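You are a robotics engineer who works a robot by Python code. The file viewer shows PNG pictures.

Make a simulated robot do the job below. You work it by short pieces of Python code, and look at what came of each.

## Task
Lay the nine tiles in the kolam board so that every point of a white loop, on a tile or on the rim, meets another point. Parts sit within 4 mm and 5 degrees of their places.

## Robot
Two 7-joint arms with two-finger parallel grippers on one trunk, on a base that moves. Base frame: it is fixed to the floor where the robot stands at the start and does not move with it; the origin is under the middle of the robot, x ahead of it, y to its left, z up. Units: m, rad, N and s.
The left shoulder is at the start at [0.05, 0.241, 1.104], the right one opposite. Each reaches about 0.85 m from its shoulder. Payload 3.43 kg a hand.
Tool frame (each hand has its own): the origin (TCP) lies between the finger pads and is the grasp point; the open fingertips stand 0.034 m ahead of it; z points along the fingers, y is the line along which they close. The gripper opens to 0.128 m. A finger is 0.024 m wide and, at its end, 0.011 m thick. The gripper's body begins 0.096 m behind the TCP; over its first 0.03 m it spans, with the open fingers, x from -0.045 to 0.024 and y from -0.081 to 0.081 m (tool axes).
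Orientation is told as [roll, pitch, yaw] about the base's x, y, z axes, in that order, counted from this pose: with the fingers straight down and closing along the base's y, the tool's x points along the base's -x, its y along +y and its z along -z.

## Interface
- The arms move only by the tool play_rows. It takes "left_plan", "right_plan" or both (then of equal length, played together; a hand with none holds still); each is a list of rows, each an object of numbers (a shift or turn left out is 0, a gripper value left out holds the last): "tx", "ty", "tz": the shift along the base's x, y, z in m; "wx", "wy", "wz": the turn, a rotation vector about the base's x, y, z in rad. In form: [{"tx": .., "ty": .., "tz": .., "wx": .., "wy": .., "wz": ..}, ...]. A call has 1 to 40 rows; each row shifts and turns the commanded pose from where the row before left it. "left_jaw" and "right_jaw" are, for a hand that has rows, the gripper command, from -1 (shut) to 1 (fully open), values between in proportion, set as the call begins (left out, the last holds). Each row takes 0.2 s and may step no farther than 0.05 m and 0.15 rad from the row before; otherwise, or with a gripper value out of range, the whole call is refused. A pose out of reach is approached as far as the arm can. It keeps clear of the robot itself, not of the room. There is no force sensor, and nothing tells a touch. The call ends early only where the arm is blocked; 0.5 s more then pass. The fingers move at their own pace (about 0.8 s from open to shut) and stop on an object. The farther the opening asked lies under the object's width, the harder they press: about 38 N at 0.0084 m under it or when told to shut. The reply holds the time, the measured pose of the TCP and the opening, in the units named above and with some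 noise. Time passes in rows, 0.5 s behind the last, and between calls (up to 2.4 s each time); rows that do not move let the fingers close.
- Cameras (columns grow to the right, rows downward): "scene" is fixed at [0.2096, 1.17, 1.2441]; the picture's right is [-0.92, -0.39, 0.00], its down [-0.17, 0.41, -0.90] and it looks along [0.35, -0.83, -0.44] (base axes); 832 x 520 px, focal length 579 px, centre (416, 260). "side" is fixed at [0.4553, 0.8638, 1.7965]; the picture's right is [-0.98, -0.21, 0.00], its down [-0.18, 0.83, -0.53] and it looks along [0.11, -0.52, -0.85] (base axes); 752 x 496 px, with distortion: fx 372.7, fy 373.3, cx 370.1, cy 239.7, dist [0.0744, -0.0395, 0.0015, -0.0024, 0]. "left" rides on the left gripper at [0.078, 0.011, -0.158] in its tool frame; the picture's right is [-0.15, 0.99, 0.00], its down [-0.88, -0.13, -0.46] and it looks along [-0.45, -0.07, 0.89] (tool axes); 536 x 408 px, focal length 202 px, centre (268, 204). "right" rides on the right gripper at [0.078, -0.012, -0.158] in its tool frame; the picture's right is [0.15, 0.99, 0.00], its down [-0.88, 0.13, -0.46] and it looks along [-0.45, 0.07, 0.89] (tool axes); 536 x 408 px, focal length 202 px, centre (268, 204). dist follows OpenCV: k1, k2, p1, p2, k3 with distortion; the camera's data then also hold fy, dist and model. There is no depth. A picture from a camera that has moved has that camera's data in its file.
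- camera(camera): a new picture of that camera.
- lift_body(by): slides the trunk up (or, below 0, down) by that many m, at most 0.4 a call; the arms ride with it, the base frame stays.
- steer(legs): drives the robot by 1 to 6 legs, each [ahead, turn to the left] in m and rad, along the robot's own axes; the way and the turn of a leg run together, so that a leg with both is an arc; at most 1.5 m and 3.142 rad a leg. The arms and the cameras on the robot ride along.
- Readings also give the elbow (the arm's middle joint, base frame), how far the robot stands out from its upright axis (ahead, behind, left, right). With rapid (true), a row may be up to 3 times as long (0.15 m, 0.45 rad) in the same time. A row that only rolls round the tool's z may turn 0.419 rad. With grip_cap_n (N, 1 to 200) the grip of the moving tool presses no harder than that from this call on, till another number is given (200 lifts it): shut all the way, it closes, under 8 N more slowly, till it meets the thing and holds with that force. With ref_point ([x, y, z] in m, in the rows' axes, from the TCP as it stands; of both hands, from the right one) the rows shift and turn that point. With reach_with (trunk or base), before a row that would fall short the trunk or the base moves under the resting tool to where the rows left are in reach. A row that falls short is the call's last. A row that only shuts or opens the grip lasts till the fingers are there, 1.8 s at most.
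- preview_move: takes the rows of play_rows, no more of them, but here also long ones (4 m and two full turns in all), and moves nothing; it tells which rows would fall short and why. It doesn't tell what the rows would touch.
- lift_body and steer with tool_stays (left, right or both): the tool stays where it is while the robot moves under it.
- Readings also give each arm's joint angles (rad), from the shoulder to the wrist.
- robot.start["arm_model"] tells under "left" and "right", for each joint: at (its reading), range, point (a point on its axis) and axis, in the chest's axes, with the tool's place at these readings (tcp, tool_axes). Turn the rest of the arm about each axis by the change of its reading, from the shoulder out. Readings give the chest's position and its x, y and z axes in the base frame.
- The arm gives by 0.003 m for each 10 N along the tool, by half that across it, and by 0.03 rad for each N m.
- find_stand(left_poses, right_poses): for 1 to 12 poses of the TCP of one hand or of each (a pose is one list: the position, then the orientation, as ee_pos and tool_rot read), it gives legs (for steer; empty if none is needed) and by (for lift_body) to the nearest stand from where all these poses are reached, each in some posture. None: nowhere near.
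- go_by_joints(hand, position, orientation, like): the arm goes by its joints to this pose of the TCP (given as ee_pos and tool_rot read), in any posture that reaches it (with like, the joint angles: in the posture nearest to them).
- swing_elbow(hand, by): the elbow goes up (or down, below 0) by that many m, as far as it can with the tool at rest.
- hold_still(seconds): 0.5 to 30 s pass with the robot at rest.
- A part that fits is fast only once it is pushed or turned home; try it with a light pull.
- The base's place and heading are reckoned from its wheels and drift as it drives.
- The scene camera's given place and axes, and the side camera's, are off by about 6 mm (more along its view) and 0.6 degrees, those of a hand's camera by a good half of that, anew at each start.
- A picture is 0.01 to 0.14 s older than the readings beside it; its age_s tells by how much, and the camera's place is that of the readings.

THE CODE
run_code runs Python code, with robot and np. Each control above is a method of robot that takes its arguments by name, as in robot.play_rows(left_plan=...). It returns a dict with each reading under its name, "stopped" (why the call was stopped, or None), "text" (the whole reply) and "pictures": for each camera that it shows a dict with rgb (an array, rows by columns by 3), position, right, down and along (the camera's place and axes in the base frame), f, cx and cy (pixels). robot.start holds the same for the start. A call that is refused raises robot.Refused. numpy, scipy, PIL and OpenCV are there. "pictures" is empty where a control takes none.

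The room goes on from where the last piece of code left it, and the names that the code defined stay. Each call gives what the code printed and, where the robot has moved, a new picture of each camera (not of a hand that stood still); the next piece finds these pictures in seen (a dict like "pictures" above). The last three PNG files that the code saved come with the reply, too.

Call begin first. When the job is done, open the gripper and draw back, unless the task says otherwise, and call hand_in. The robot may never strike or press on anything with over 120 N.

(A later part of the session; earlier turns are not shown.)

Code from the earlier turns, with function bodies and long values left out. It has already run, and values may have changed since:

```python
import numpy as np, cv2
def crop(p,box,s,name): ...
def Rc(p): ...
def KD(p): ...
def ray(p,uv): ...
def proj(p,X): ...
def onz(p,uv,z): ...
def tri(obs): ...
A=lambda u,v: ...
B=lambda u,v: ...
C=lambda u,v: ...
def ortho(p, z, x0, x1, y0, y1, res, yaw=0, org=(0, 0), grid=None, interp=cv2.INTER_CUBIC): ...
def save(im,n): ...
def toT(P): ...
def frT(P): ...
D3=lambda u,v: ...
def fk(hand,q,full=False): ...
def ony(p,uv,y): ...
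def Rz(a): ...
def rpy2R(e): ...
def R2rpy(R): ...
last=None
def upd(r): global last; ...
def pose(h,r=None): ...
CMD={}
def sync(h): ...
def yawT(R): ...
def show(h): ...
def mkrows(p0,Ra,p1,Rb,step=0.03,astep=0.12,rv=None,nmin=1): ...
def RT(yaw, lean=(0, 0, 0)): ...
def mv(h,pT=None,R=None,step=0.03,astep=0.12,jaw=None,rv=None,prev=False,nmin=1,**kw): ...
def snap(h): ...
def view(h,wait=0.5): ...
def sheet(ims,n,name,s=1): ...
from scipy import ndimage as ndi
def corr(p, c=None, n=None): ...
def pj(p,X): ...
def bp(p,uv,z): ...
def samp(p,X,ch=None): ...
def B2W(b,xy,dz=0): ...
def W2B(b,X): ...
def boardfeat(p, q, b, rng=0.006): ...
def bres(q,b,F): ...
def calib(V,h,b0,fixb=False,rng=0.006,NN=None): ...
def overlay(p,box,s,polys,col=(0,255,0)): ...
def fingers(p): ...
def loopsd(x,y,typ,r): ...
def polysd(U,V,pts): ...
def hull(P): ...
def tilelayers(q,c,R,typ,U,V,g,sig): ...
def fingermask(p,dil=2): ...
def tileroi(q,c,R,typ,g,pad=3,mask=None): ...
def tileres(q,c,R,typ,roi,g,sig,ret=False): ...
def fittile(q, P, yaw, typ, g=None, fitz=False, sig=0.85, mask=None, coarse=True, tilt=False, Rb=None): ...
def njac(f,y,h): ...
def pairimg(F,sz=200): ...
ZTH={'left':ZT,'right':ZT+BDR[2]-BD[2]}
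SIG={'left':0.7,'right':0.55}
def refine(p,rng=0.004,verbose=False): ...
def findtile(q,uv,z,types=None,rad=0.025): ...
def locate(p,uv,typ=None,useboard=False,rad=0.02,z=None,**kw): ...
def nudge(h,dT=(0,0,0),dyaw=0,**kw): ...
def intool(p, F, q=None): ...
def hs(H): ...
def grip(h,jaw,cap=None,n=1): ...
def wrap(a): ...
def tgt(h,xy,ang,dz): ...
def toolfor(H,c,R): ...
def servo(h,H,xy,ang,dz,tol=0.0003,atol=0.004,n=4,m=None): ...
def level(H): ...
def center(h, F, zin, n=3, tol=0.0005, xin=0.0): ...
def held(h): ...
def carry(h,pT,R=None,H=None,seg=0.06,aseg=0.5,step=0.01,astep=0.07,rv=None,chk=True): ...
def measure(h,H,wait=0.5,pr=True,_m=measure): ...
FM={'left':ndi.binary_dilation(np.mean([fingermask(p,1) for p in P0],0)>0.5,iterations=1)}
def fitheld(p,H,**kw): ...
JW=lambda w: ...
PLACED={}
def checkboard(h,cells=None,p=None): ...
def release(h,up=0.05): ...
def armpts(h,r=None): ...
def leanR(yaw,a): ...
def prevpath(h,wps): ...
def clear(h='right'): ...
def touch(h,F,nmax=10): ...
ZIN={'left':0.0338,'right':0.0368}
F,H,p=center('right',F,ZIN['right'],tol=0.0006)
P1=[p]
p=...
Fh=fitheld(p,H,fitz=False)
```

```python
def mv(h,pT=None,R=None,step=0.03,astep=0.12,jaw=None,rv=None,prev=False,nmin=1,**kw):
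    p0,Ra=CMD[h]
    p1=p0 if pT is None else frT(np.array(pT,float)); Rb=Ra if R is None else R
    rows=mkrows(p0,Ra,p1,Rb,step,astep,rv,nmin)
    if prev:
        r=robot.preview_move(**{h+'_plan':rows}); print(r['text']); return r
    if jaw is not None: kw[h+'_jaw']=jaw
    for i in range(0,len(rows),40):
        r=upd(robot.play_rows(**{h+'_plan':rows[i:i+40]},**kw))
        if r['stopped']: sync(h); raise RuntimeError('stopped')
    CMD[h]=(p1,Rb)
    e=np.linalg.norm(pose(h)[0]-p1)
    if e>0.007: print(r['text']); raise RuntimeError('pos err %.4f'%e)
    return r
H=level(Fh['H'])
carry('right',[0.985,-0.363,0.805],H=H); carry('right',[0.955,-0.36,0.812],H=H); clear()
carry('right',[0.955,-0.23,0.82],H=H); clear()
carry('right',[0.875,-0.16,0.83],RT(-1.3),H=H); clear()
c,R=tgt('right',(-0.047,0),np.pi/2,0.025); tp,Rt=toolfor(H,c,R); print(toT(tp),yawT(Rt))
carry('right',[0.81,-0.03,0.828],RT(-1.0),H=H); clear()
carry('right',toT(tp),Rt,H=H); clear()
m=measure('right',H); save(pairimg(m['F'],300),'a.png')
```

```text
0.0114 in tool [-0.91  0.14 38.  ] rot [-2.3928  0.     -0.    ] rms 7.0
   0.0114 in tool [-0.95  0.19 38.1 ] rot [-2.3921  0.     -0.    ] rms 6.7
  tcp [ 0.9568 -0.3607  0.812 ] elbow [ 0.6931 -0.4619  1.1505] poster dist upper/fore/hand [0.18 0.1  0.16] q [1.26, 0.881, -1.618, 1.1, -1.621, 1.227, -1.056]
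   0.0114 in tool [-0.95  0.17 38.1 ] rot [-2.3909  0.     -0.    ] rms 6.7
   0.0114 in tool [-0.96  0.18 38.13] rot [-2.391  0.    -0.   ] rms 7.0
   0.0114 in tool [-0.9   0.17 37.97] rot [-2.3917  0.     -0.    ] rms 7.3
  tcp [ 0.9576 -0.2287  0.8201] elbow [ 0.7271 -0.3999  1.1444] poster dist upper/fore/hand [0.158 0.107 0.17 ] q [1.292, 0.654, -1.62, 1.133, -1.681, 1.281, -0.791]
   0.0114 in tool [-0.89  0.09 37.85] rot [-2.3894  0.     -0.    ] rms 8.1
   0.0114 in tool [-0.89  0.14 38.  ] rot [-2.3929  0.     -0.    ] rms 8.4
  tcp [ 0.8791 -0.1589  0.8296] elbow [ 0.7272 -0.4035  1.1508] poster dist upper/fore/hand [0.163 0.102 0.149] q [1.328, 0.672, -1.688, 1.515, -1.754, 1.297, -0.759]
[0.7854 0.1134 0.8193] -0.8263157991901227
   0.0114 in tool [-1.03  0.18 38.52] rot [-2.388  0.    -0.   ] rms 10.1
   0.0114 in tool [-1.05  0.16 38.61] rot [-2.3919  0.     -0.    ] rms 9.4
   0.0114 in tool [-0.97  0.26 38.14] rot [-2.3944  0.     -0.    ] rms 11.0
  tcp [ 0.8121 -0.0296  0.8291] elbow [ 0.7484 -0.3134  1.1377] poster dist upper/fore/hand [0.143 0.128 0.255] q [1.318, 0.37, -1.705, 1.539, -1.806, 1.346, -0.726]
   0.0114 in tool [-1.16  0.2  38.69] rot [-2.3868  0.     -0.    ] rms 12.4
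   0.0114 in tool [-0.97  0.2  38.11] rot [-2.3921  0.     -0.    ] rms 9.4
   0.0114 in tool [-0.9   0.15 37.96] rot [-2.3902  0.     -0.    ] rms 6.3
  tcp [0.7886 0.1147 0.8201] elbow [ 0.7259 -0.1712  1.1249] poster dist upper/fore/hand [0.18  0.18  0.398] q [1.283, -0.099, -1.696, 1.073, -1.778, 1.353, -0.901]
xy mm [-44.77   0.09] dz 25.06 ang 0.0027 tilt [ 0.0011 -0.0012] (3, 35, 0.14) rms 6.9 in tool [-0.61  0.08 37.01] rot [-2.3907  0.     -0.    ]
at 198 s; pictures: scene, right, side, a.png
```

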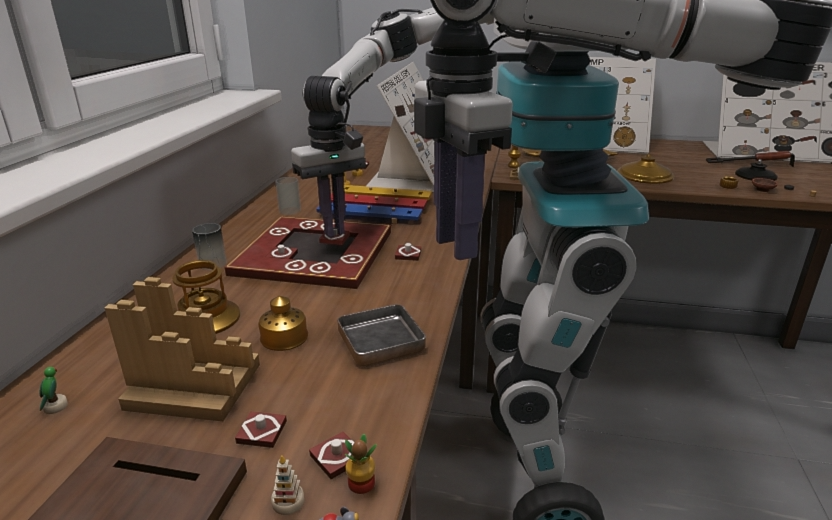

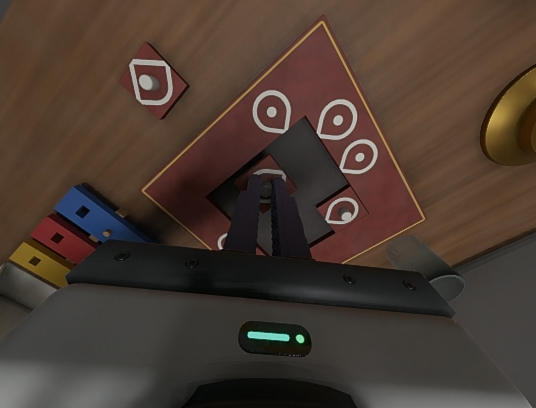

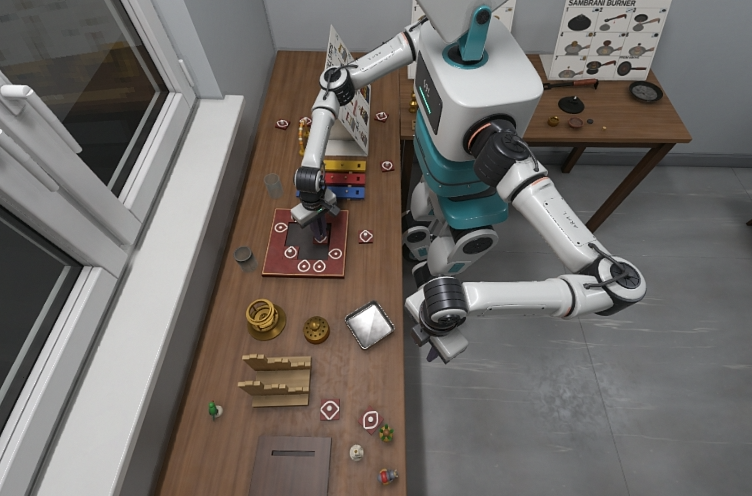

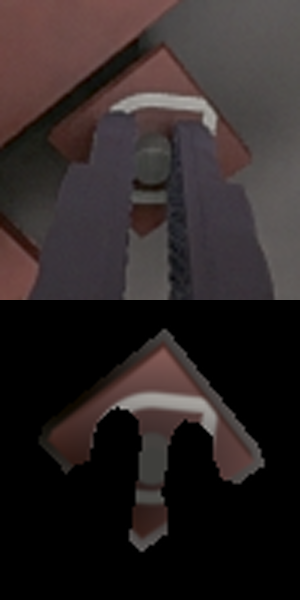

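```python
def setdown(h,H,uv,R=None,zt=None):
    zt=zt or ZTH[h]; R=CMD[h][1] if R is None else R
    tp=frT(np.array([*uv,zt]))-R@H[0]; T=toT(tp)
    carry(h,T+[0,0,0.02],R,H); mv(h,T+[0,0,0.005],step=0.005); held(h)
    for i in range(2):
        m=measure(h,H,pr=False); dz=m['F']['c'][2]-zt; print('above table %.1f mm'%(dz*1e3),m['F']['T'])
        nudge(h,(0,0,-dz+(0.001 if i==0 else -0.0002)),step=0.002)
    m=measure(h,H,pr=False); print('above table %.1f mm'%((m['F']['c'][2]-zt)*1e3)); release(h)
    p=view(h); return locate(p,uv,H[2])
carry('right',[0.70,0.01,0.822],H=H)
ST={}
ST['T5']=setdown('right',H,(0.655,0.0))
```

```text
0.0114 in tool [-1.03  0.21 38.22] rot [-2.3922  0.      0.    ] rms 7.5
   0.0114 in tool [-1.1   0.2  38.48] rot [-2.3934  0.     -0.    ] rms 8.0
   0.0114 in tool [-1.14  0.22 38.61] rot [-2.3905  0.     -0.    ] rms 7.2
   0.0114 in tool [-1.08  0.19 38.39] rot [-2.3918  0.     -0.    ] rms 6.8
above table 5.3 mm [0.6584 0.0003 0.7545]
above table -0.4 mm [0.6581 0.0003 0.7487]
above table -0.6 mm
w 0.0244
tile [('I', 0.89)] [0.657  0.002  0.7492] yaw 1.5675 rms 7.5
at 212 s; pictures: scene, right, side
```

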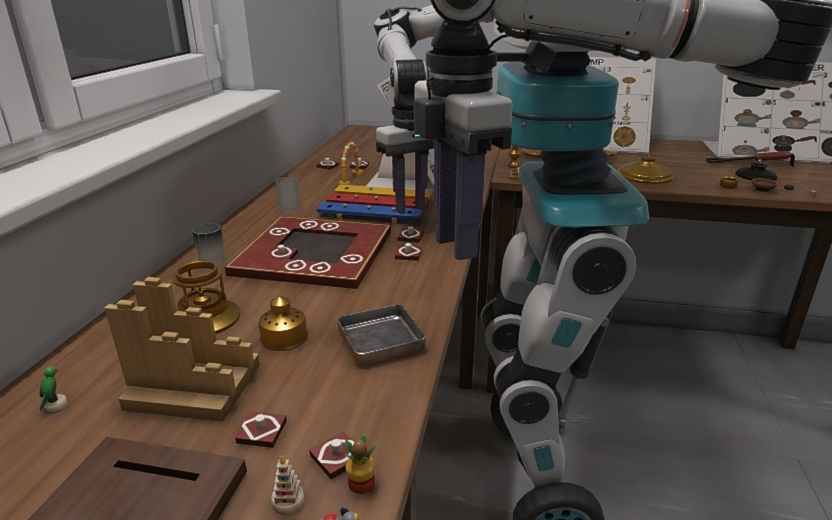

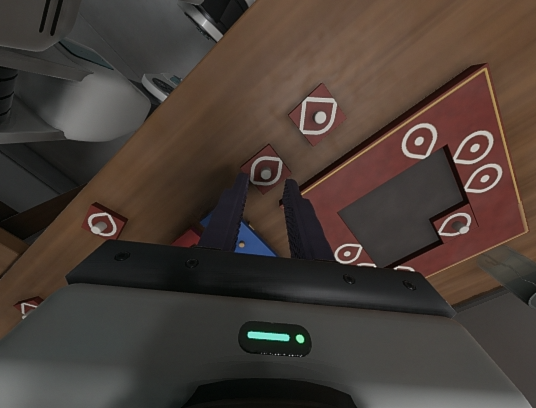

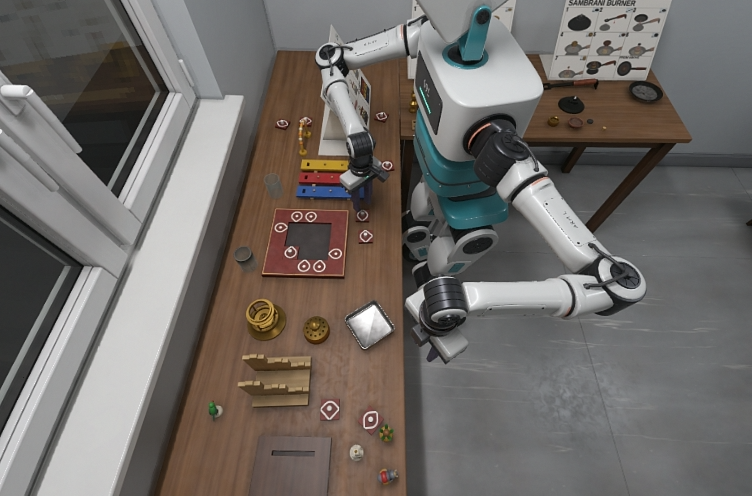

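```python
mv('right',[0.70,-0.02,0.95]); mv('right',[0.85,-0.12,1.09],RT(-1.54)); clear()
mv('right',[0.95,-0.46,1.09]); clear()
mv('right',[0.95,-0.465,0.90],step=0.025); clear()
r=upd(robot.swing_elbow(hand='right',by=0.12)); clear()
mv('right',[0.93,-0.467,0.86],step=0.015); clear()
p=view('right'); F=locate(p,(0.904,-0.468),'4')
crop(robot.camera(camera='scene')['pictures']['scene'],(230,0,530,220),4,'b.png')
```

```text
tcp [ 0.8535 -0.1173  1.0898] elbow [ 0.7368 -0.386   1.2588] poster dist upper/fore/hand [0.263 0.263 0.195] q [1.721, 0.613, -1.435, 1.606, -1.428, 1.787, -0.38]
  tcp [ 0.9546 -0.4583  1.0915] elbow [ 0.6694 -0.4976  1.2469] poster dist upper/fore/hand [0.275 0.269 0.181] q [1.754, 1.038, -1.463, 1.037, -1.621, 1.854, -1.403]
  tcp [ 0.9534 -0.4588  0.8988] elbow [ 0.6618 -0.5039  1.184 ] poster dist upper/fore/hand [0.226 0.156 0.157] q [1.372, 1.075, -1.531, 1.089, -1.59, 1.414, -1.389]
  tcp [ 0.9534 -0.4609  0.899 ] elbow [ 0.6822 -0.4816  1.2603] poster dist upper/fore/hand [0.282 0.186 0.157] q [1.904, 0.941, -2.506, 1.094, -1.044, 1.112, -1.47]
  tcp [ 0.9327 -0.4641  0.8584] elbow [ 0.6683 -0.4996  1.2309] poster dist upper/fore/hand [0.262 0.144 0.136] q [1.747, 1.035, -2.318, 1.157, -1.213, 1.08, -1.405]
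tile [('4', 0.88)] [ 0.9038 -0.4679  0.7492] yaw 0.0351 rms 7.0
at 223 s; pictures: scene, right, side, b.png
```

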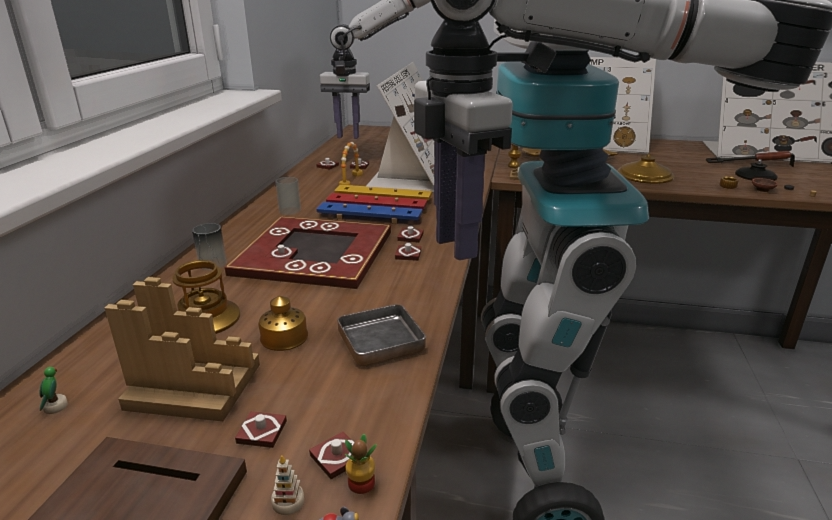

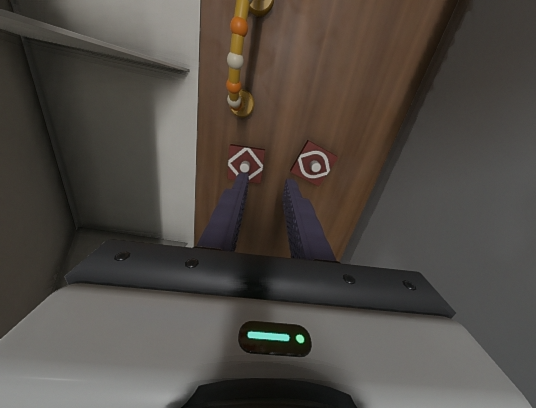

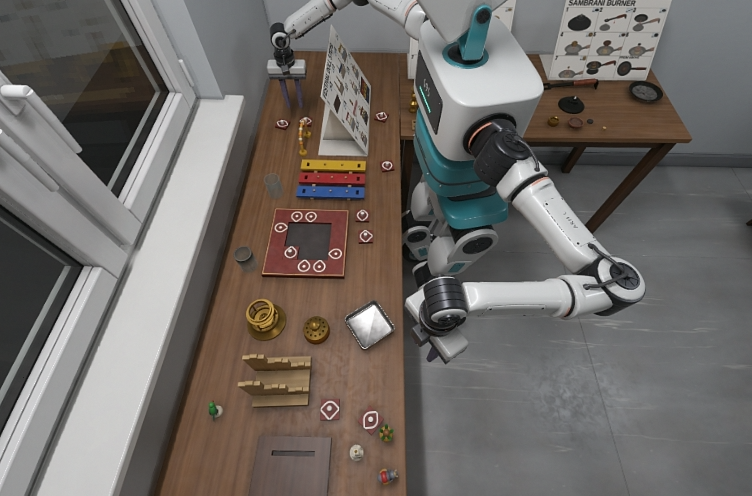

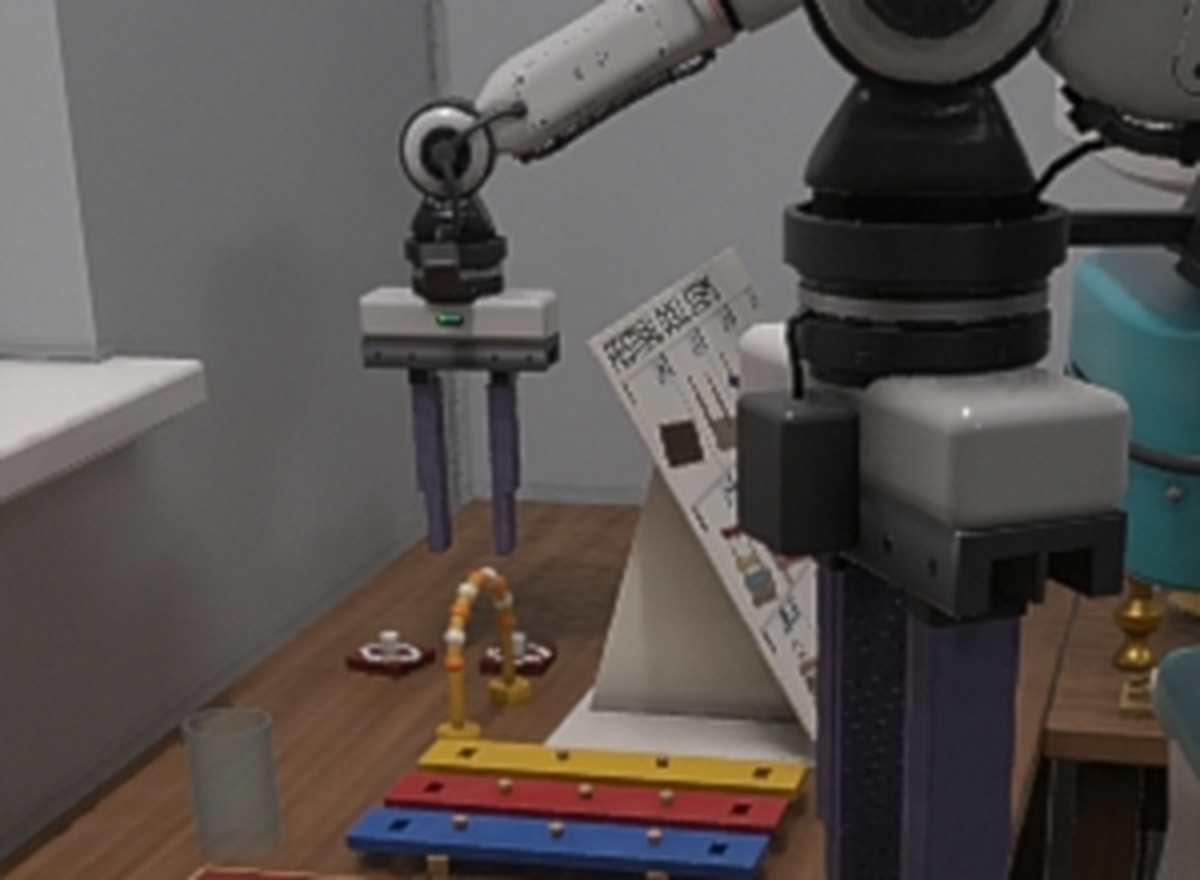

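```python
CMD['right']=(CMD['right'][0]+frT(np.array([0.0028,0.0015,0])),CMD['right'][1])
def keepup(th=0.10):
    d=clear()
    if d<th:
        upd(robot.swing_elbow(hand='right',by=0.10)); d=clear()
    return d
mv('right',[0.915,-0.468,0.835],step=0.015); keepup(0.12)
mv('right',[0.906,-0.468,0.812],step=0.012); keepup()
mv('right',[F['T'][0],F['T'][1],0.797],step=0.008); keepup()
crop(robot.camera(camera='scene')['pictures']['scene'],(260,20,460,190),6,'b.png')
```

```text
tcp [ 0.9146 -0.4667  0.8332] elbow [ 0.6567 -0.5114  1.216 ] poster dist upper/fore/hand [0.255 0.116 0.118] q [1.66, 1.093, -2.236, 1.218, -1.3, 1.045, -1.363]
  tcp [ 0.9142 -0.4659  0.8344] elbow [ 0.6706 -0.4959  1.2427] poster dist upper/fore/hand [0.271 0.123 0.118] q [1.808, 1.009, -2.534, 1.215, -1.108, 0.934, -1.414]
  tcp [ 0.9072 -0.4668  0.8119] elbow [ 0.6671 -0.5019  1.2244] poster dist upper/fore/hand [0.257 0.102 0.111] q [1.709, 1.042, -2.431, 1.22, -1.187, 0.92, -1.386]
  tcp [ 0.9036 -0.4661  0.7969] elbow [ 0.6675 -0.5018  1.2144] poster dist upper/fore/hand [0.248 0.089 0.108] q [1.653, 1.042, -2.393, 1.21, -1.203, 0.902, -1.382]
  tcp [ 0.9049 -0.4662  0.7968] elbow [ 0.6743 -0.4961  1.2224] poster dist upper/fore/hand [0.251 0.092 0.109] q [1.684, 1.011, -2.478, 1.201, -1.134, 0.862, -1.405]
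at 228 s; pictures: scene, right, side, b.png
```

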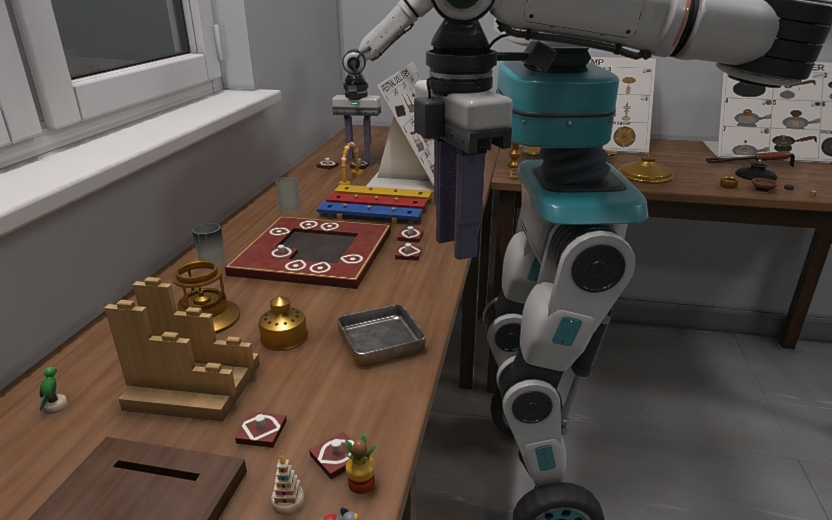

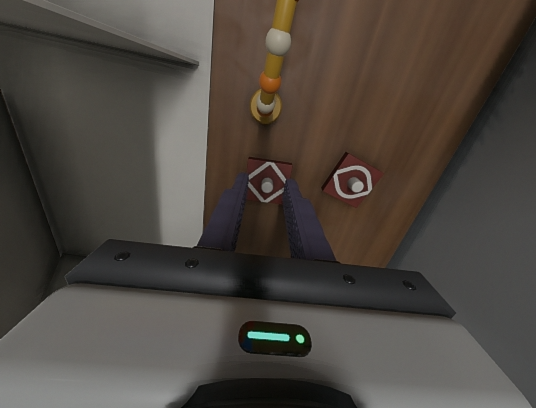

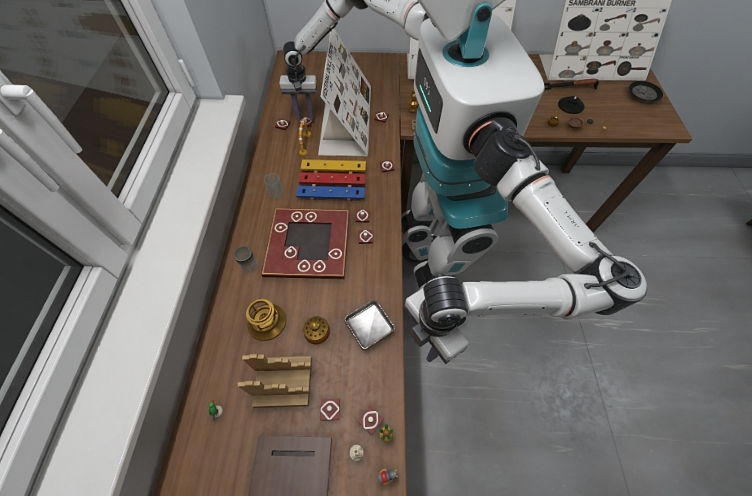

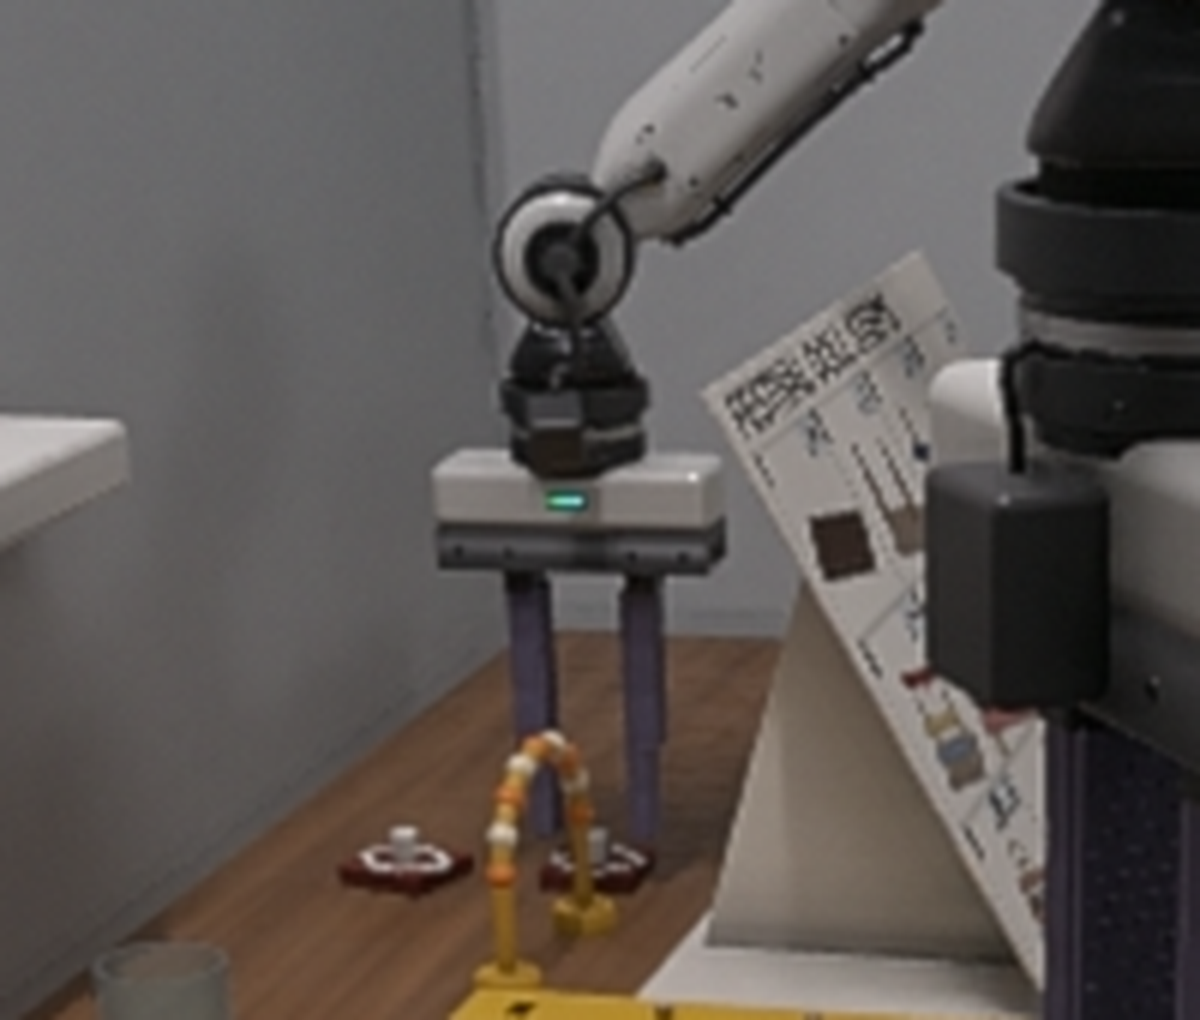

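```python
def pick(h,F):
    F,H,p=center(h,F,ZIN[h]+0.003,n=1,tol=0.001)
    F,H,p=center(h,F,ZIN[h],tol=0.0006)
    grip(h,-1,20); p=view(h); held(h); print('gripped',p['w'],hs(fitheld(p,H)['H']))
    nudge(h,(0,0,0.004)); p=view(h,1.5); held(h); Fh=fitheld(p,H); print('lifted',p['w'],hs(Fh['H']))
    if Fh['H'][0][2]>H[0][2]+0.003: raise RuntimeError('not lifted')
    Fh=fitheld(p,H,fitz=False); return Fh['H']
H=level(pick('right',F)); clear()
carry('right',[0.915,-0.466,0.818],H=H); clear()
carry('right',[0.958,-0.455,0.822],H=H); keepup()
carry('right',[0.958,-0.35,0.822],H=H); keepup()
carry('right',[0.955,-0.23,0.824],H=H); keepup()
carry('right',[0.875,-0.16,0.83],H=H); keepup()
carry('right',[0.87,-0.02,0.828],H=H); clear()
c,R=tgt('right',(0.0465,-0.0465),0,0.025); tp,Rt=toolfor(H,c,R); print(toT(tp),yawT(Rt))
prevpath('right',[(toT(tp),Rt),(toT(tp)-[-0.003,0,0.03],Rt)])
```

```text
in tool [-0.74  0.76 47.51] rot [-1.5709 -0.0001 -0.0035] rms 8.4
in tool [ 0.34 -1.55 39.69] rot [-1.5706  0.0002 -0.0056] rms 7.9
in tool [ 0.45 -1.39 39.6 ] rot [-1.5714  0.0003 -0.0059] rms 7.4
in tool [-0.45  0.76 37.09] rot [-1.5708  0.0011 -0.0038] rms 7.8
in tool [-0.59 -0.18 36.89] rot [-1.5707 -0.0001 -0.0054] rms 7.7
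gripped 0.0113 in tool [-1.09  0.04 38.3 ] rot [-1.5714 -0.0001 -0.0054]
lifted 0.0113 in tool [-1.07  0.04 38.24] rot [-1.5715 -0.0001 -0.0054]
  tcp [ 0.9047 -0.4666  0.7909] elbow [ 0.6671 -0.5011  1.2069] poster dist upper/fore/hand [0.242 0.085 0.108] q [1.613, 1.044, -2.347, 1.19, -1.218, 0.908, -1.386]
   0.0113 in tool [-1.05  0.03 38.24] rot [-1.5719  0.     -0.    ] rms 9.2
  tcp [ 0.9155 -0.4635  0.8171] elbow [ 0.6604 -0.5074  1.2041] poster dist upper/fore/hand [0.243 0.104 0.119] q [1.616, 1.082, -2.21, 1.201, -1.304, 1.031, -1.363]
   0.0113 in tool [-0.96  0.08 37.84] rot [-1.5721  0.     -0.    ] rms 13.9
  tcp [ 0.9579 -0.4528  0.8212] elbow [ 0.6883 -0.4783  1.1885] poster dist upper/fore/hand [0.215 0.119 0.161] q [1.534, 0.951, -2.103, 0.986, -1.262, 1.096, -1.435]
   0.0113 in tool [-1.01  0.03 38.07] rot [-1.5721  0.     -0.    ] rms 8.8
   0.0113 in tool [-1.    0.04 38.04] rot [-1.5723 -0.     -0.    ] rms 9.3
  tcp [ 0.9591 -0.3483  0.8221] elbow [ 0.7121 -0.4474  1.1985] poster dist upper/fore/hand [0.213 0.128 0.162] q [1.534, 0.824, -2.091, 1.131, -1.349, 1.068, -1.143]
   0.0113 in tool [-1.01  0.04 38.11] rot [-1.5724  0.     -0.    ] rms 8.7
   0.0113 in tool [-1.03  0.04 38.16] rot [-1.5723  0.     -0.    ] rms 8.3
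   0.0113 in tool [-1.    0.04 38.1 ] rot [-1.572  0.    -0.   ] rms 9.1
  tcp [ 0.9539 -0.2287  0.8236] elbow [ 0.7392 -0.3873  1.1983] poster dist upper/fore/hand [0.204 0.133 0.166] q [1.538, 0.611, -2.082, 1.159, -1.367, 1.077, -0.897]
   0.0113 in tool [-1.04  0.03 38.3 ] rot [-1.5712  0.     -0.    ] rms 11.3
   0.0113 in tool [-1.06 -0.   38.22] rot [-1.5674  0.     -0.    ] rms 9.0
  tcp [ 0.8738 -0.1572  0.8284] elbow [ 0.7429 -0.3787  1.2197] poster dist upper/fore/hand [0.223 0.129 0.148] q [1.623, 0.581, -2.152, 1.525, -1.491, 1.023, -0.494]
   0.0113 in tool [-1.1   0.04 38.21] rot [-1.5647  0.     -0.    ] rms 10.2
   0.0113 in tool [-1.13  0.03 38.35] rot [-1.5713  0.     -0.    ] rms 8.5
   0.0113 in tool [-1.05  0.01 38.11] rot [-1.5619  0.     -0.    ] rms 16.6
  tcp [ 0.869  -0.0179  0.827 ] elbow [ 0.7579 -0.2628  1.1968] poster dist upper/fore/hand [0.199 0.18  0.275] q [1.532, 0.204, -2.049, 1.237, -1.436, 1.101, -0.391]
[0.8793 0.0667 0.8192] -1.5740258937593812
3 every row is in reach
at 255 s; pictures: scene, right, side
```

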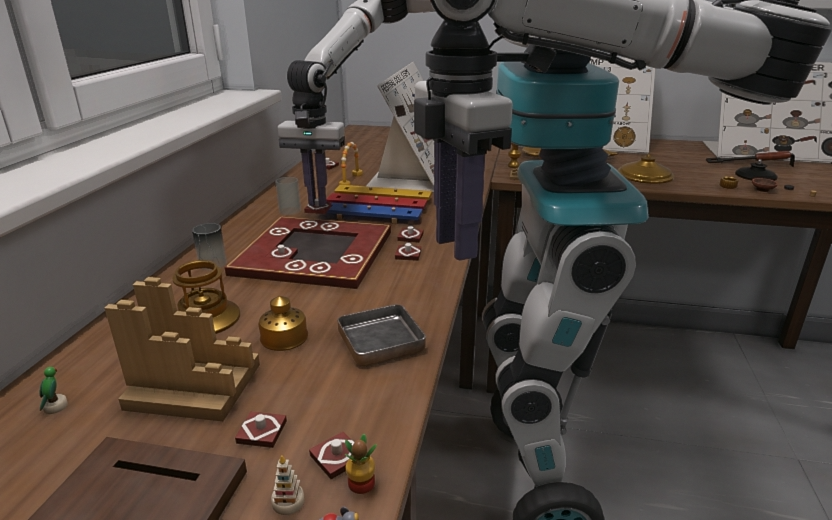

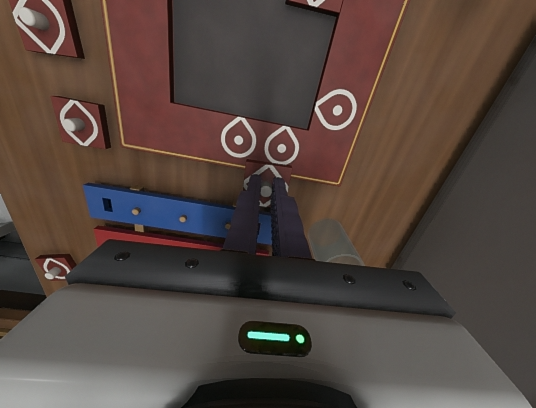

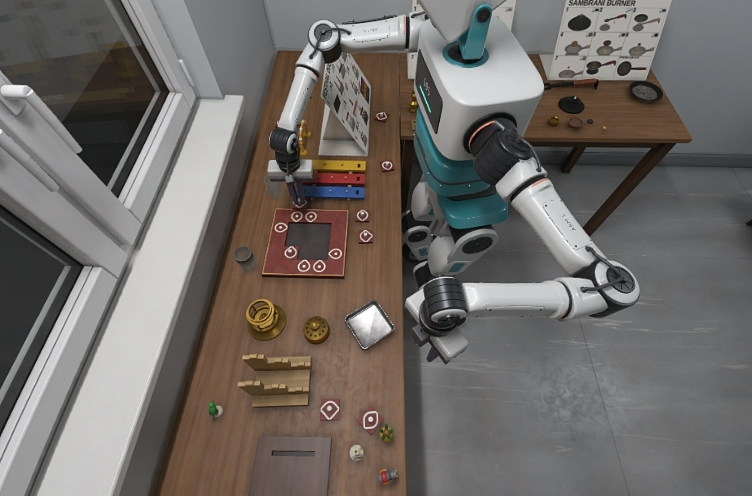

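```python
def enter(h,H,entry,ang,tol=0.0005):
    c,R=tgt(h,entry,ang,0.014); tp,Rt=toolfor(H,c,R)
    mv(h,toT(tp),Rt,step=0.005); held(h)
    m=servo(h,H,entry,ang,0.0125,tol=tol,atol=0.006,n=5)
    if np.abs(m['xy']-entry).max()>tol+0.0003 or abs(wrap(m['ang']-ang))>0.012: raise RuntimeError('not lined up')
    for dz in(0.0075,0.003):
        e=np.array(entry)-m['xy']; e=np.where(abs(e)>0.0003,e*0.7,0)
        nudge(h,(e[0],e[1],dz-m['dz']),step=0.0025); m=measure(h,H)
        zf=fitheld(m['p'],H)['H'][0][2]
        if m['dz']>dz+0.0012 or zf<H[0][2]-0.0012 or m['F']['rms']>16: print('zf',zf); raise RuntimeError('blocked on the way in?')
    return m
def seat(h,H,m,final,ang,n=2):
    for i in range(n):
        e=np.array(final)-m['xy']; ea=wrap(ang-m['ang'])
        if np.abs(e).max()<0.00025 and abs(ea)<0.005: break
        nudge(h,(e[0],e[1],0.0018-m['dz']),ea,step=0.001); m=measure(h,H)
    nudge(h,(0,0,-m['dz']+0.0002),step=0.001); m=measure(h,H)
    for i in range(3):
        d=m['dz']; nudge(h,(0,0,-0.0006)); m=measure(h,H)
        if d-m['dz']<0.0003 and m['dz']<0.0009: break
    return m
carry('right',toT(tp),Rt,H=H)
m=enter('right',H,(0.0465,-0.0465),0)
save(pairimg(m['F'],300),'a.png'); crop(m['p'],(200,120,340,260),7,'b.png')
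```

```text
0.0113 in tool [-0.79 -0.11 37.44] rot [-1.5668  0.     -0.    ] rms 12.6
   0.0113 in tool [-1.16  0.05 38.59] rot [-1.5712  0.     -0.    ] rms 12.8
xy mm [ 46.95 -44.39] dz 12.66 ang 0.0004 tilt [ 0.0007 -0.0009] (3, 28, 0.28) rms 11.8 in tool [-0.68 -0.01 36.89] rot [-1.5666  0.     -0.    ]
xy mm [ 46.42 -46.54] dz 12.68 ang 0.0019 tilt [-0.0001 -0.0005] (3, 27, 0.3) rms 11.9 in tool [-0.62 -0.07 36.89] rot [-1.5681  0.     -0.    ]
xy mm [ 46.54 -46.37] dz 7.70 ang 0.0021 tilt [-0.0003 -0.0007] (3, 26, 0.31) rms 12.6 in tool [-0.66 -0.1  36.89] rot [-1.5682  0.     -0.    ]
xy mm [ 46.16 -47.36] dz 2.30 ang 0.0013 tilt [ 0.0005 -0.001 ] (3, 26, 0.26) rms 12.1 in tool [-0.62 -0.15 36.89] rot [-1.5677  0.     -0.    ]
at 263 s; pictures: scene, right, side, a.png, b.png
```

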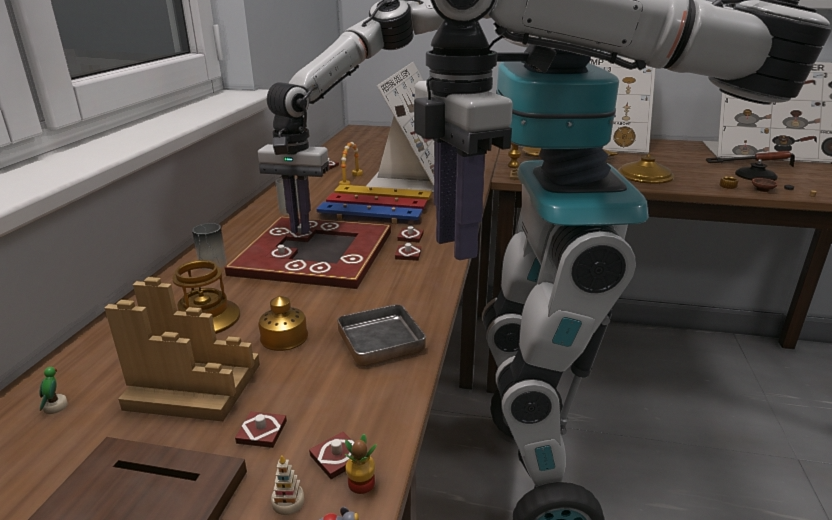

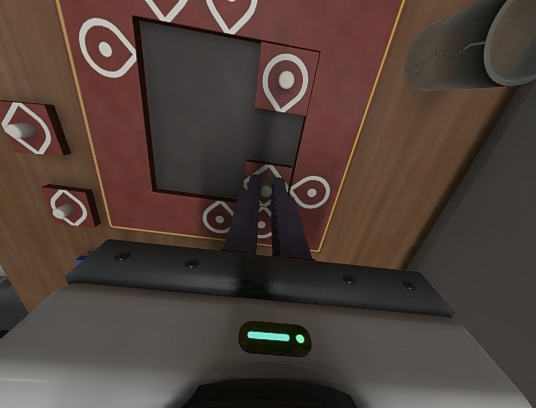

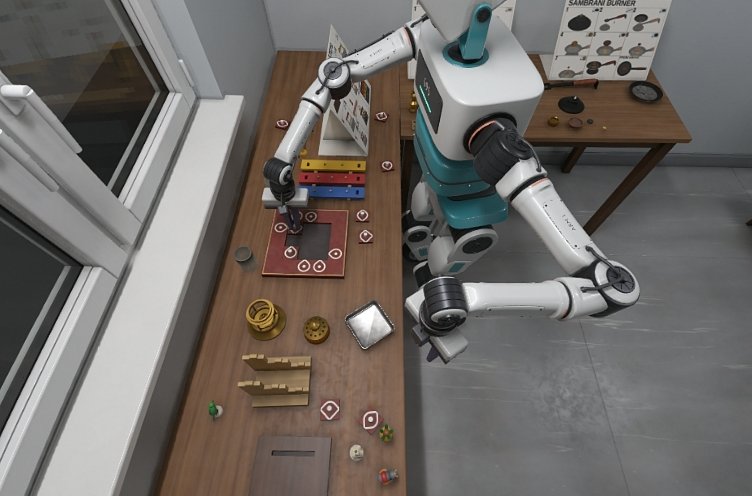

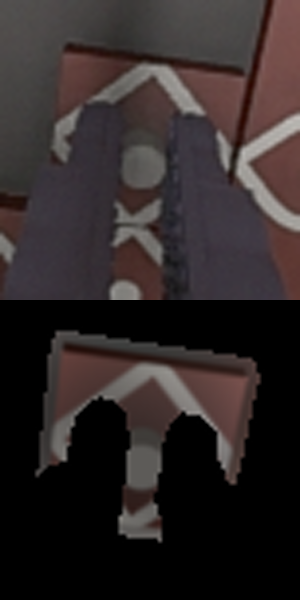

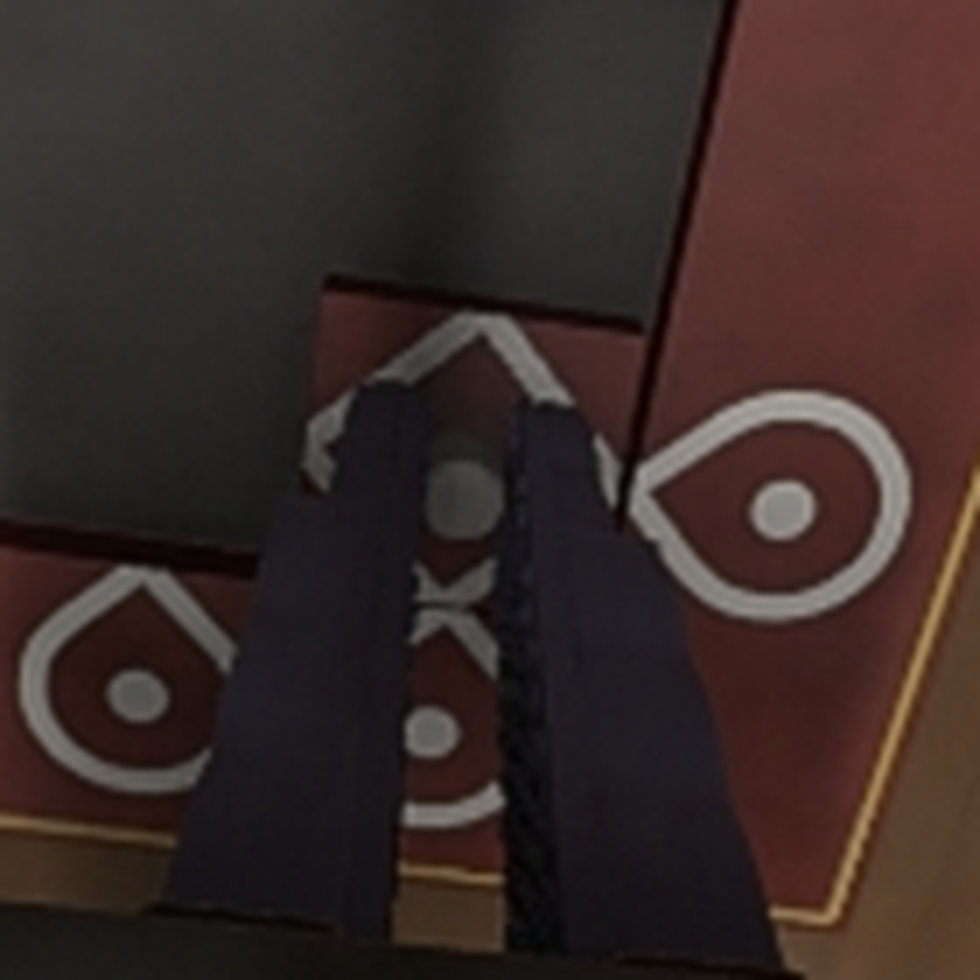

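```python
m=seat('right',H,m,(0.0483,-0.0483),0)
assert m['dz']<0.0012
release('right'); PLACED[(0,2)]=((0.048,-0.048),0,'4'); p=checkboard('right')
```

```text
xy mm [ 48.69 -47.72] dz 1.83 ang -0.0005 tilt [ 0.0014 -0.0012] (3, 26, 0.3) rms 12.4 in tool [-0.65 -0.01 36.89] rot [-1.5661  0.     -0.    ]
xy mm [ 48.68 -47.67] dz 1.92 ang -0.0005 tilt [ 0.0013 -0.0013] (3, 26, 0.28) rms 13.0 in tool [-0.65 -0.02 36.89] rot [-1.566  0.    -0.   ]
xy mm [ 48.64 -48.28] dz 0.67 ang -0.0003 tilt [ 0.0008 -0.0016] (3, 26, 0.34) rms 13.5 in tool [-0.64 -0.01 36.89] rot [-1.5662  0.     -0.    ]
xy mm [ 48.64 -48.29] dz 0.63 ang -0.0004 tilt [ 0.0009 -0.0015] (3, 26, 0.34) rms 13.0 in tool [-0.64 -0.03 36.89] rot [-1.5663  0.     -0.    ]
w 0.0242
(0, 0) 1 [48.49 48.02] ang 0.0006 rms 11.1
(0, 2) 4 [ 48.58 -48.46] ang 0.0068 rms 13.8
(3, 28, 0.26) [ 0.3  1.6  0.4  3.  -1.  -0.8]
at 271 s; pictures: scene, right, side, board.png
```

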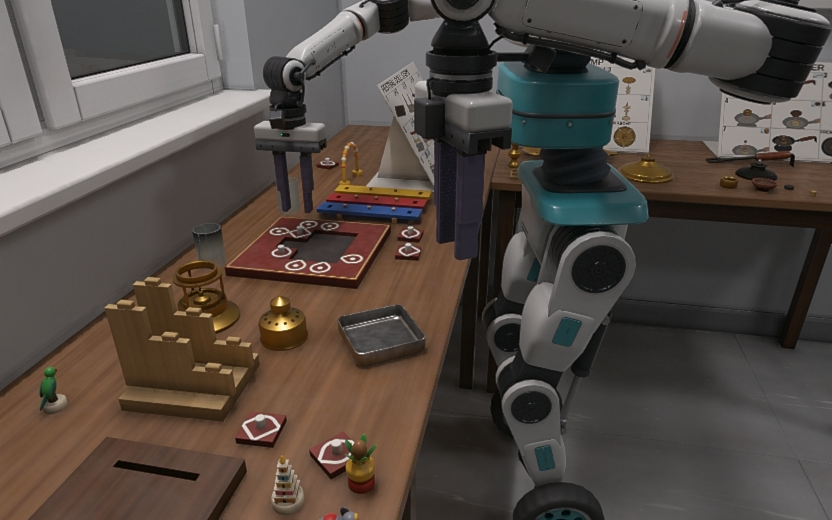

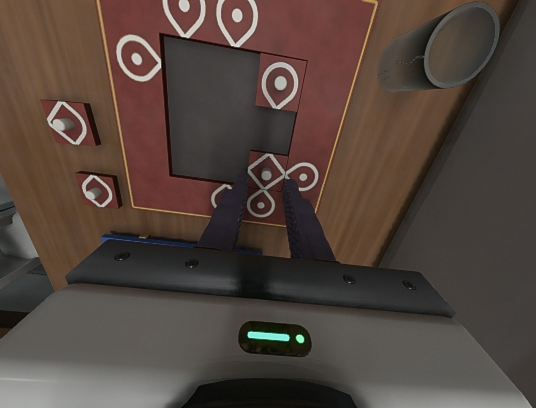

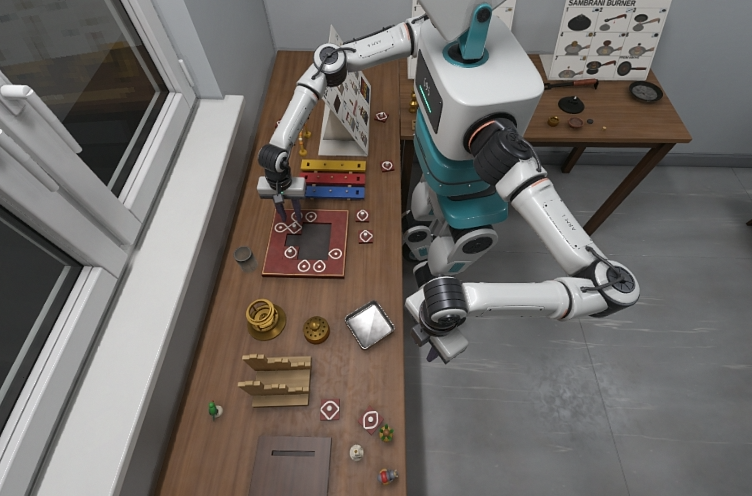

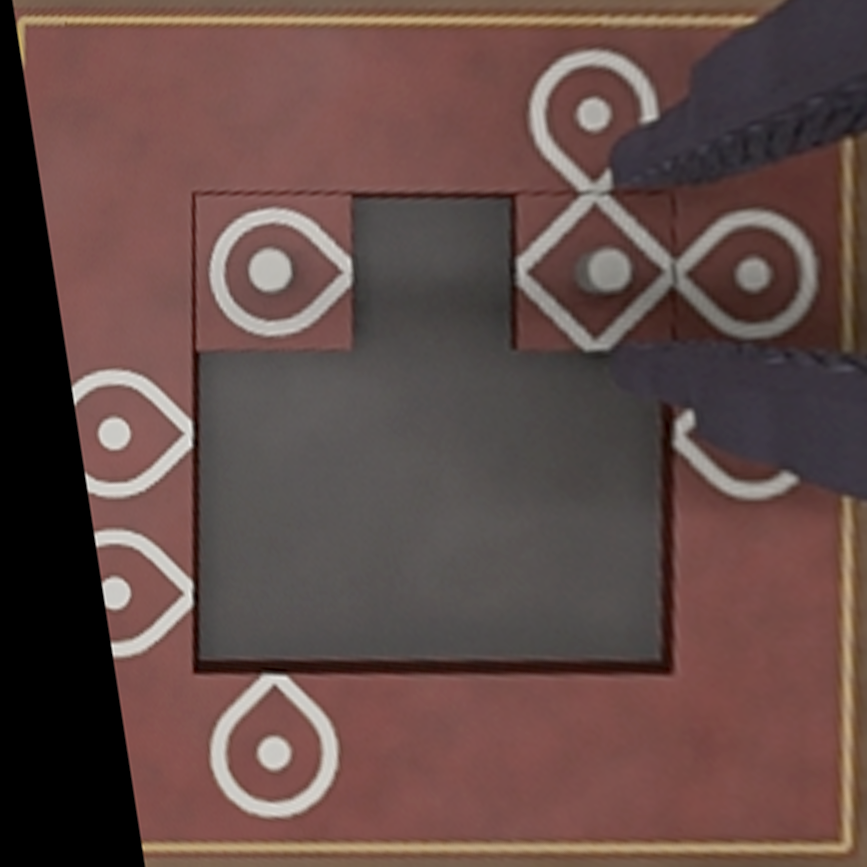

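```python
mv('right',[0.87,0.03,0.95]); mv('right',[0.88,-0.12,1.09]); clear()
mv('right',[0.96,-0.445,1.09],RT(-1.6)); clear()
mv('right',[0.965,-0.45,0.90],step=0.025); clear()
p=view('right'); F=locate(p,(0.996,-0.451),'I')
prevpath('right',[([0.98,-0.45,0.83],RT(-1.6)),([F['T'][0],F['T'][1],0.80],RT(-1.6)),([F['T'][0]+0.001,F['T'][1],0.784],RT(-1.6))])
print(last['trunk travel left (down, up)'])
```

```text
tcp [ 0.8816 -0.1179  1.0891] elbow [ 0.7255 -0.3754  1.3223] poster dist upper/fore/hand [0.324 0.321 0.205] q [1.993, 0.565, -1.848, 1.499, -1.215, 1.555, -0.485]
  tcp [ 0.959  -0.4447  1.0891] elbow [ 0.6649 -0.4899  1.288 ] poster dist upper/fore/hand [0.314 0.299 0.183] q [2.026, 0.991, -1.974, 1.04, -1.351, 1.684, -1.33]
  tcp [ 0.9666 -0.448   0.8954] elbow [ 0.682  -0.4868  1.2184] poster dist upper/fore/hand [0.244 0.172 0.17 ] q [1.609, 0.99, -1.979, 1.028, -1.353, 1.265, -1.342]
tile [('I', 0.94)] [ 0.9952 -0.4504  0.7492] yaw 2.8502 rms 6.6
4 every row is in reach
[-0.391, 0.01]
at 280 s; pictures: scene, right, side
```

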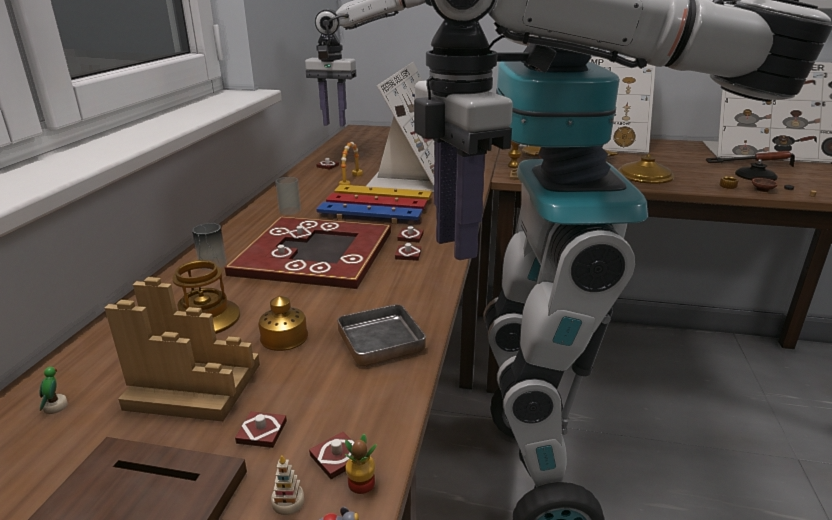

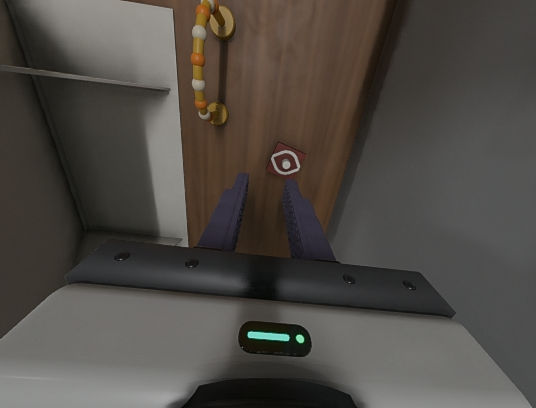

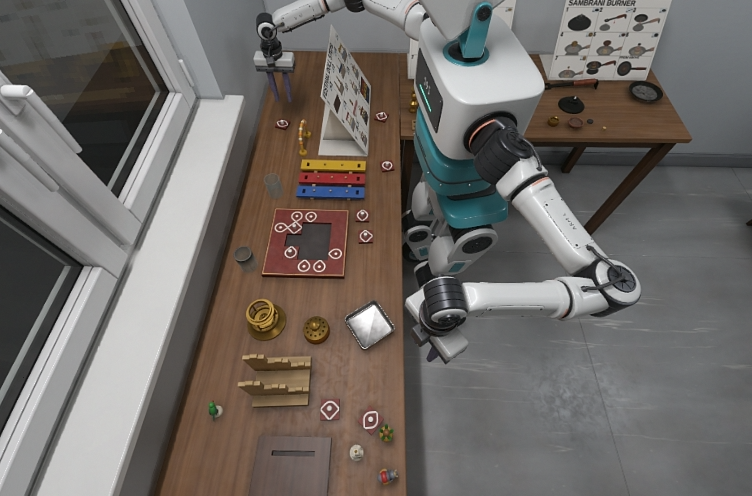

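```python
for pT in([0.975,-0.45,0.85],[0.985,-0.45,0.825],[0.992,-0.4504,0.808],[0.9952,-0.4504,0.797]):
    mv('right',pT,step=0.01); d=clear(); print(last['chest position'])
    if d<0.085: break
crop(robot.camera(camera='scene')['pictures']['scene'],(260,0,480,190),5.5,'b.png')
```

```text
tcp [ 0.9764 -0.4485  0.8491] elbow [ 0.6962 -0.4691  1.1915] poster dist upper/fore/hand [0.214 0.141 0.18 ] q [1.491, 0.915, -1.96, 0.892, -1.314, 1.192, -1.401]
[0.3559, 0.0122, 1.2154]
  tcp [ 0.9867 -0.4474  0.823 ] elbow [ 0.7085 -0.4475  1.1717] poster dist upper/fore/hand [0.19  0.123 0.19 ] q [1.405, 0.829, -1.934, 0.733, -1.272, 1.169, -1.478]
[0.3558, 0.0123, 1.2155]
  tcp [ 0.9947 -0.449   0.8073] elbow [ 0.7169 -0.428   1.1554] poster dist upper/fore/hand [0.172 0.112 0.198] q [1.344, 0.754, -1.908, 0.581, -1.237, 1.168, -1.553]
[0.3558, 0.0122, 1.2155]
  tcp [ 0.9976 -0.4483  0.7952] elbow [ 0.7211 -0.4143  1.1434] poster dist upper/fore/hand [0.16  0.102 0.201] q [1.302, 0.703, -1.89, 0.482, -1.216, 1.166, -1.6]
[0.3558, 0.0122, 1.2155]
at 284 s; pictures: scene, right, side, b.png
```

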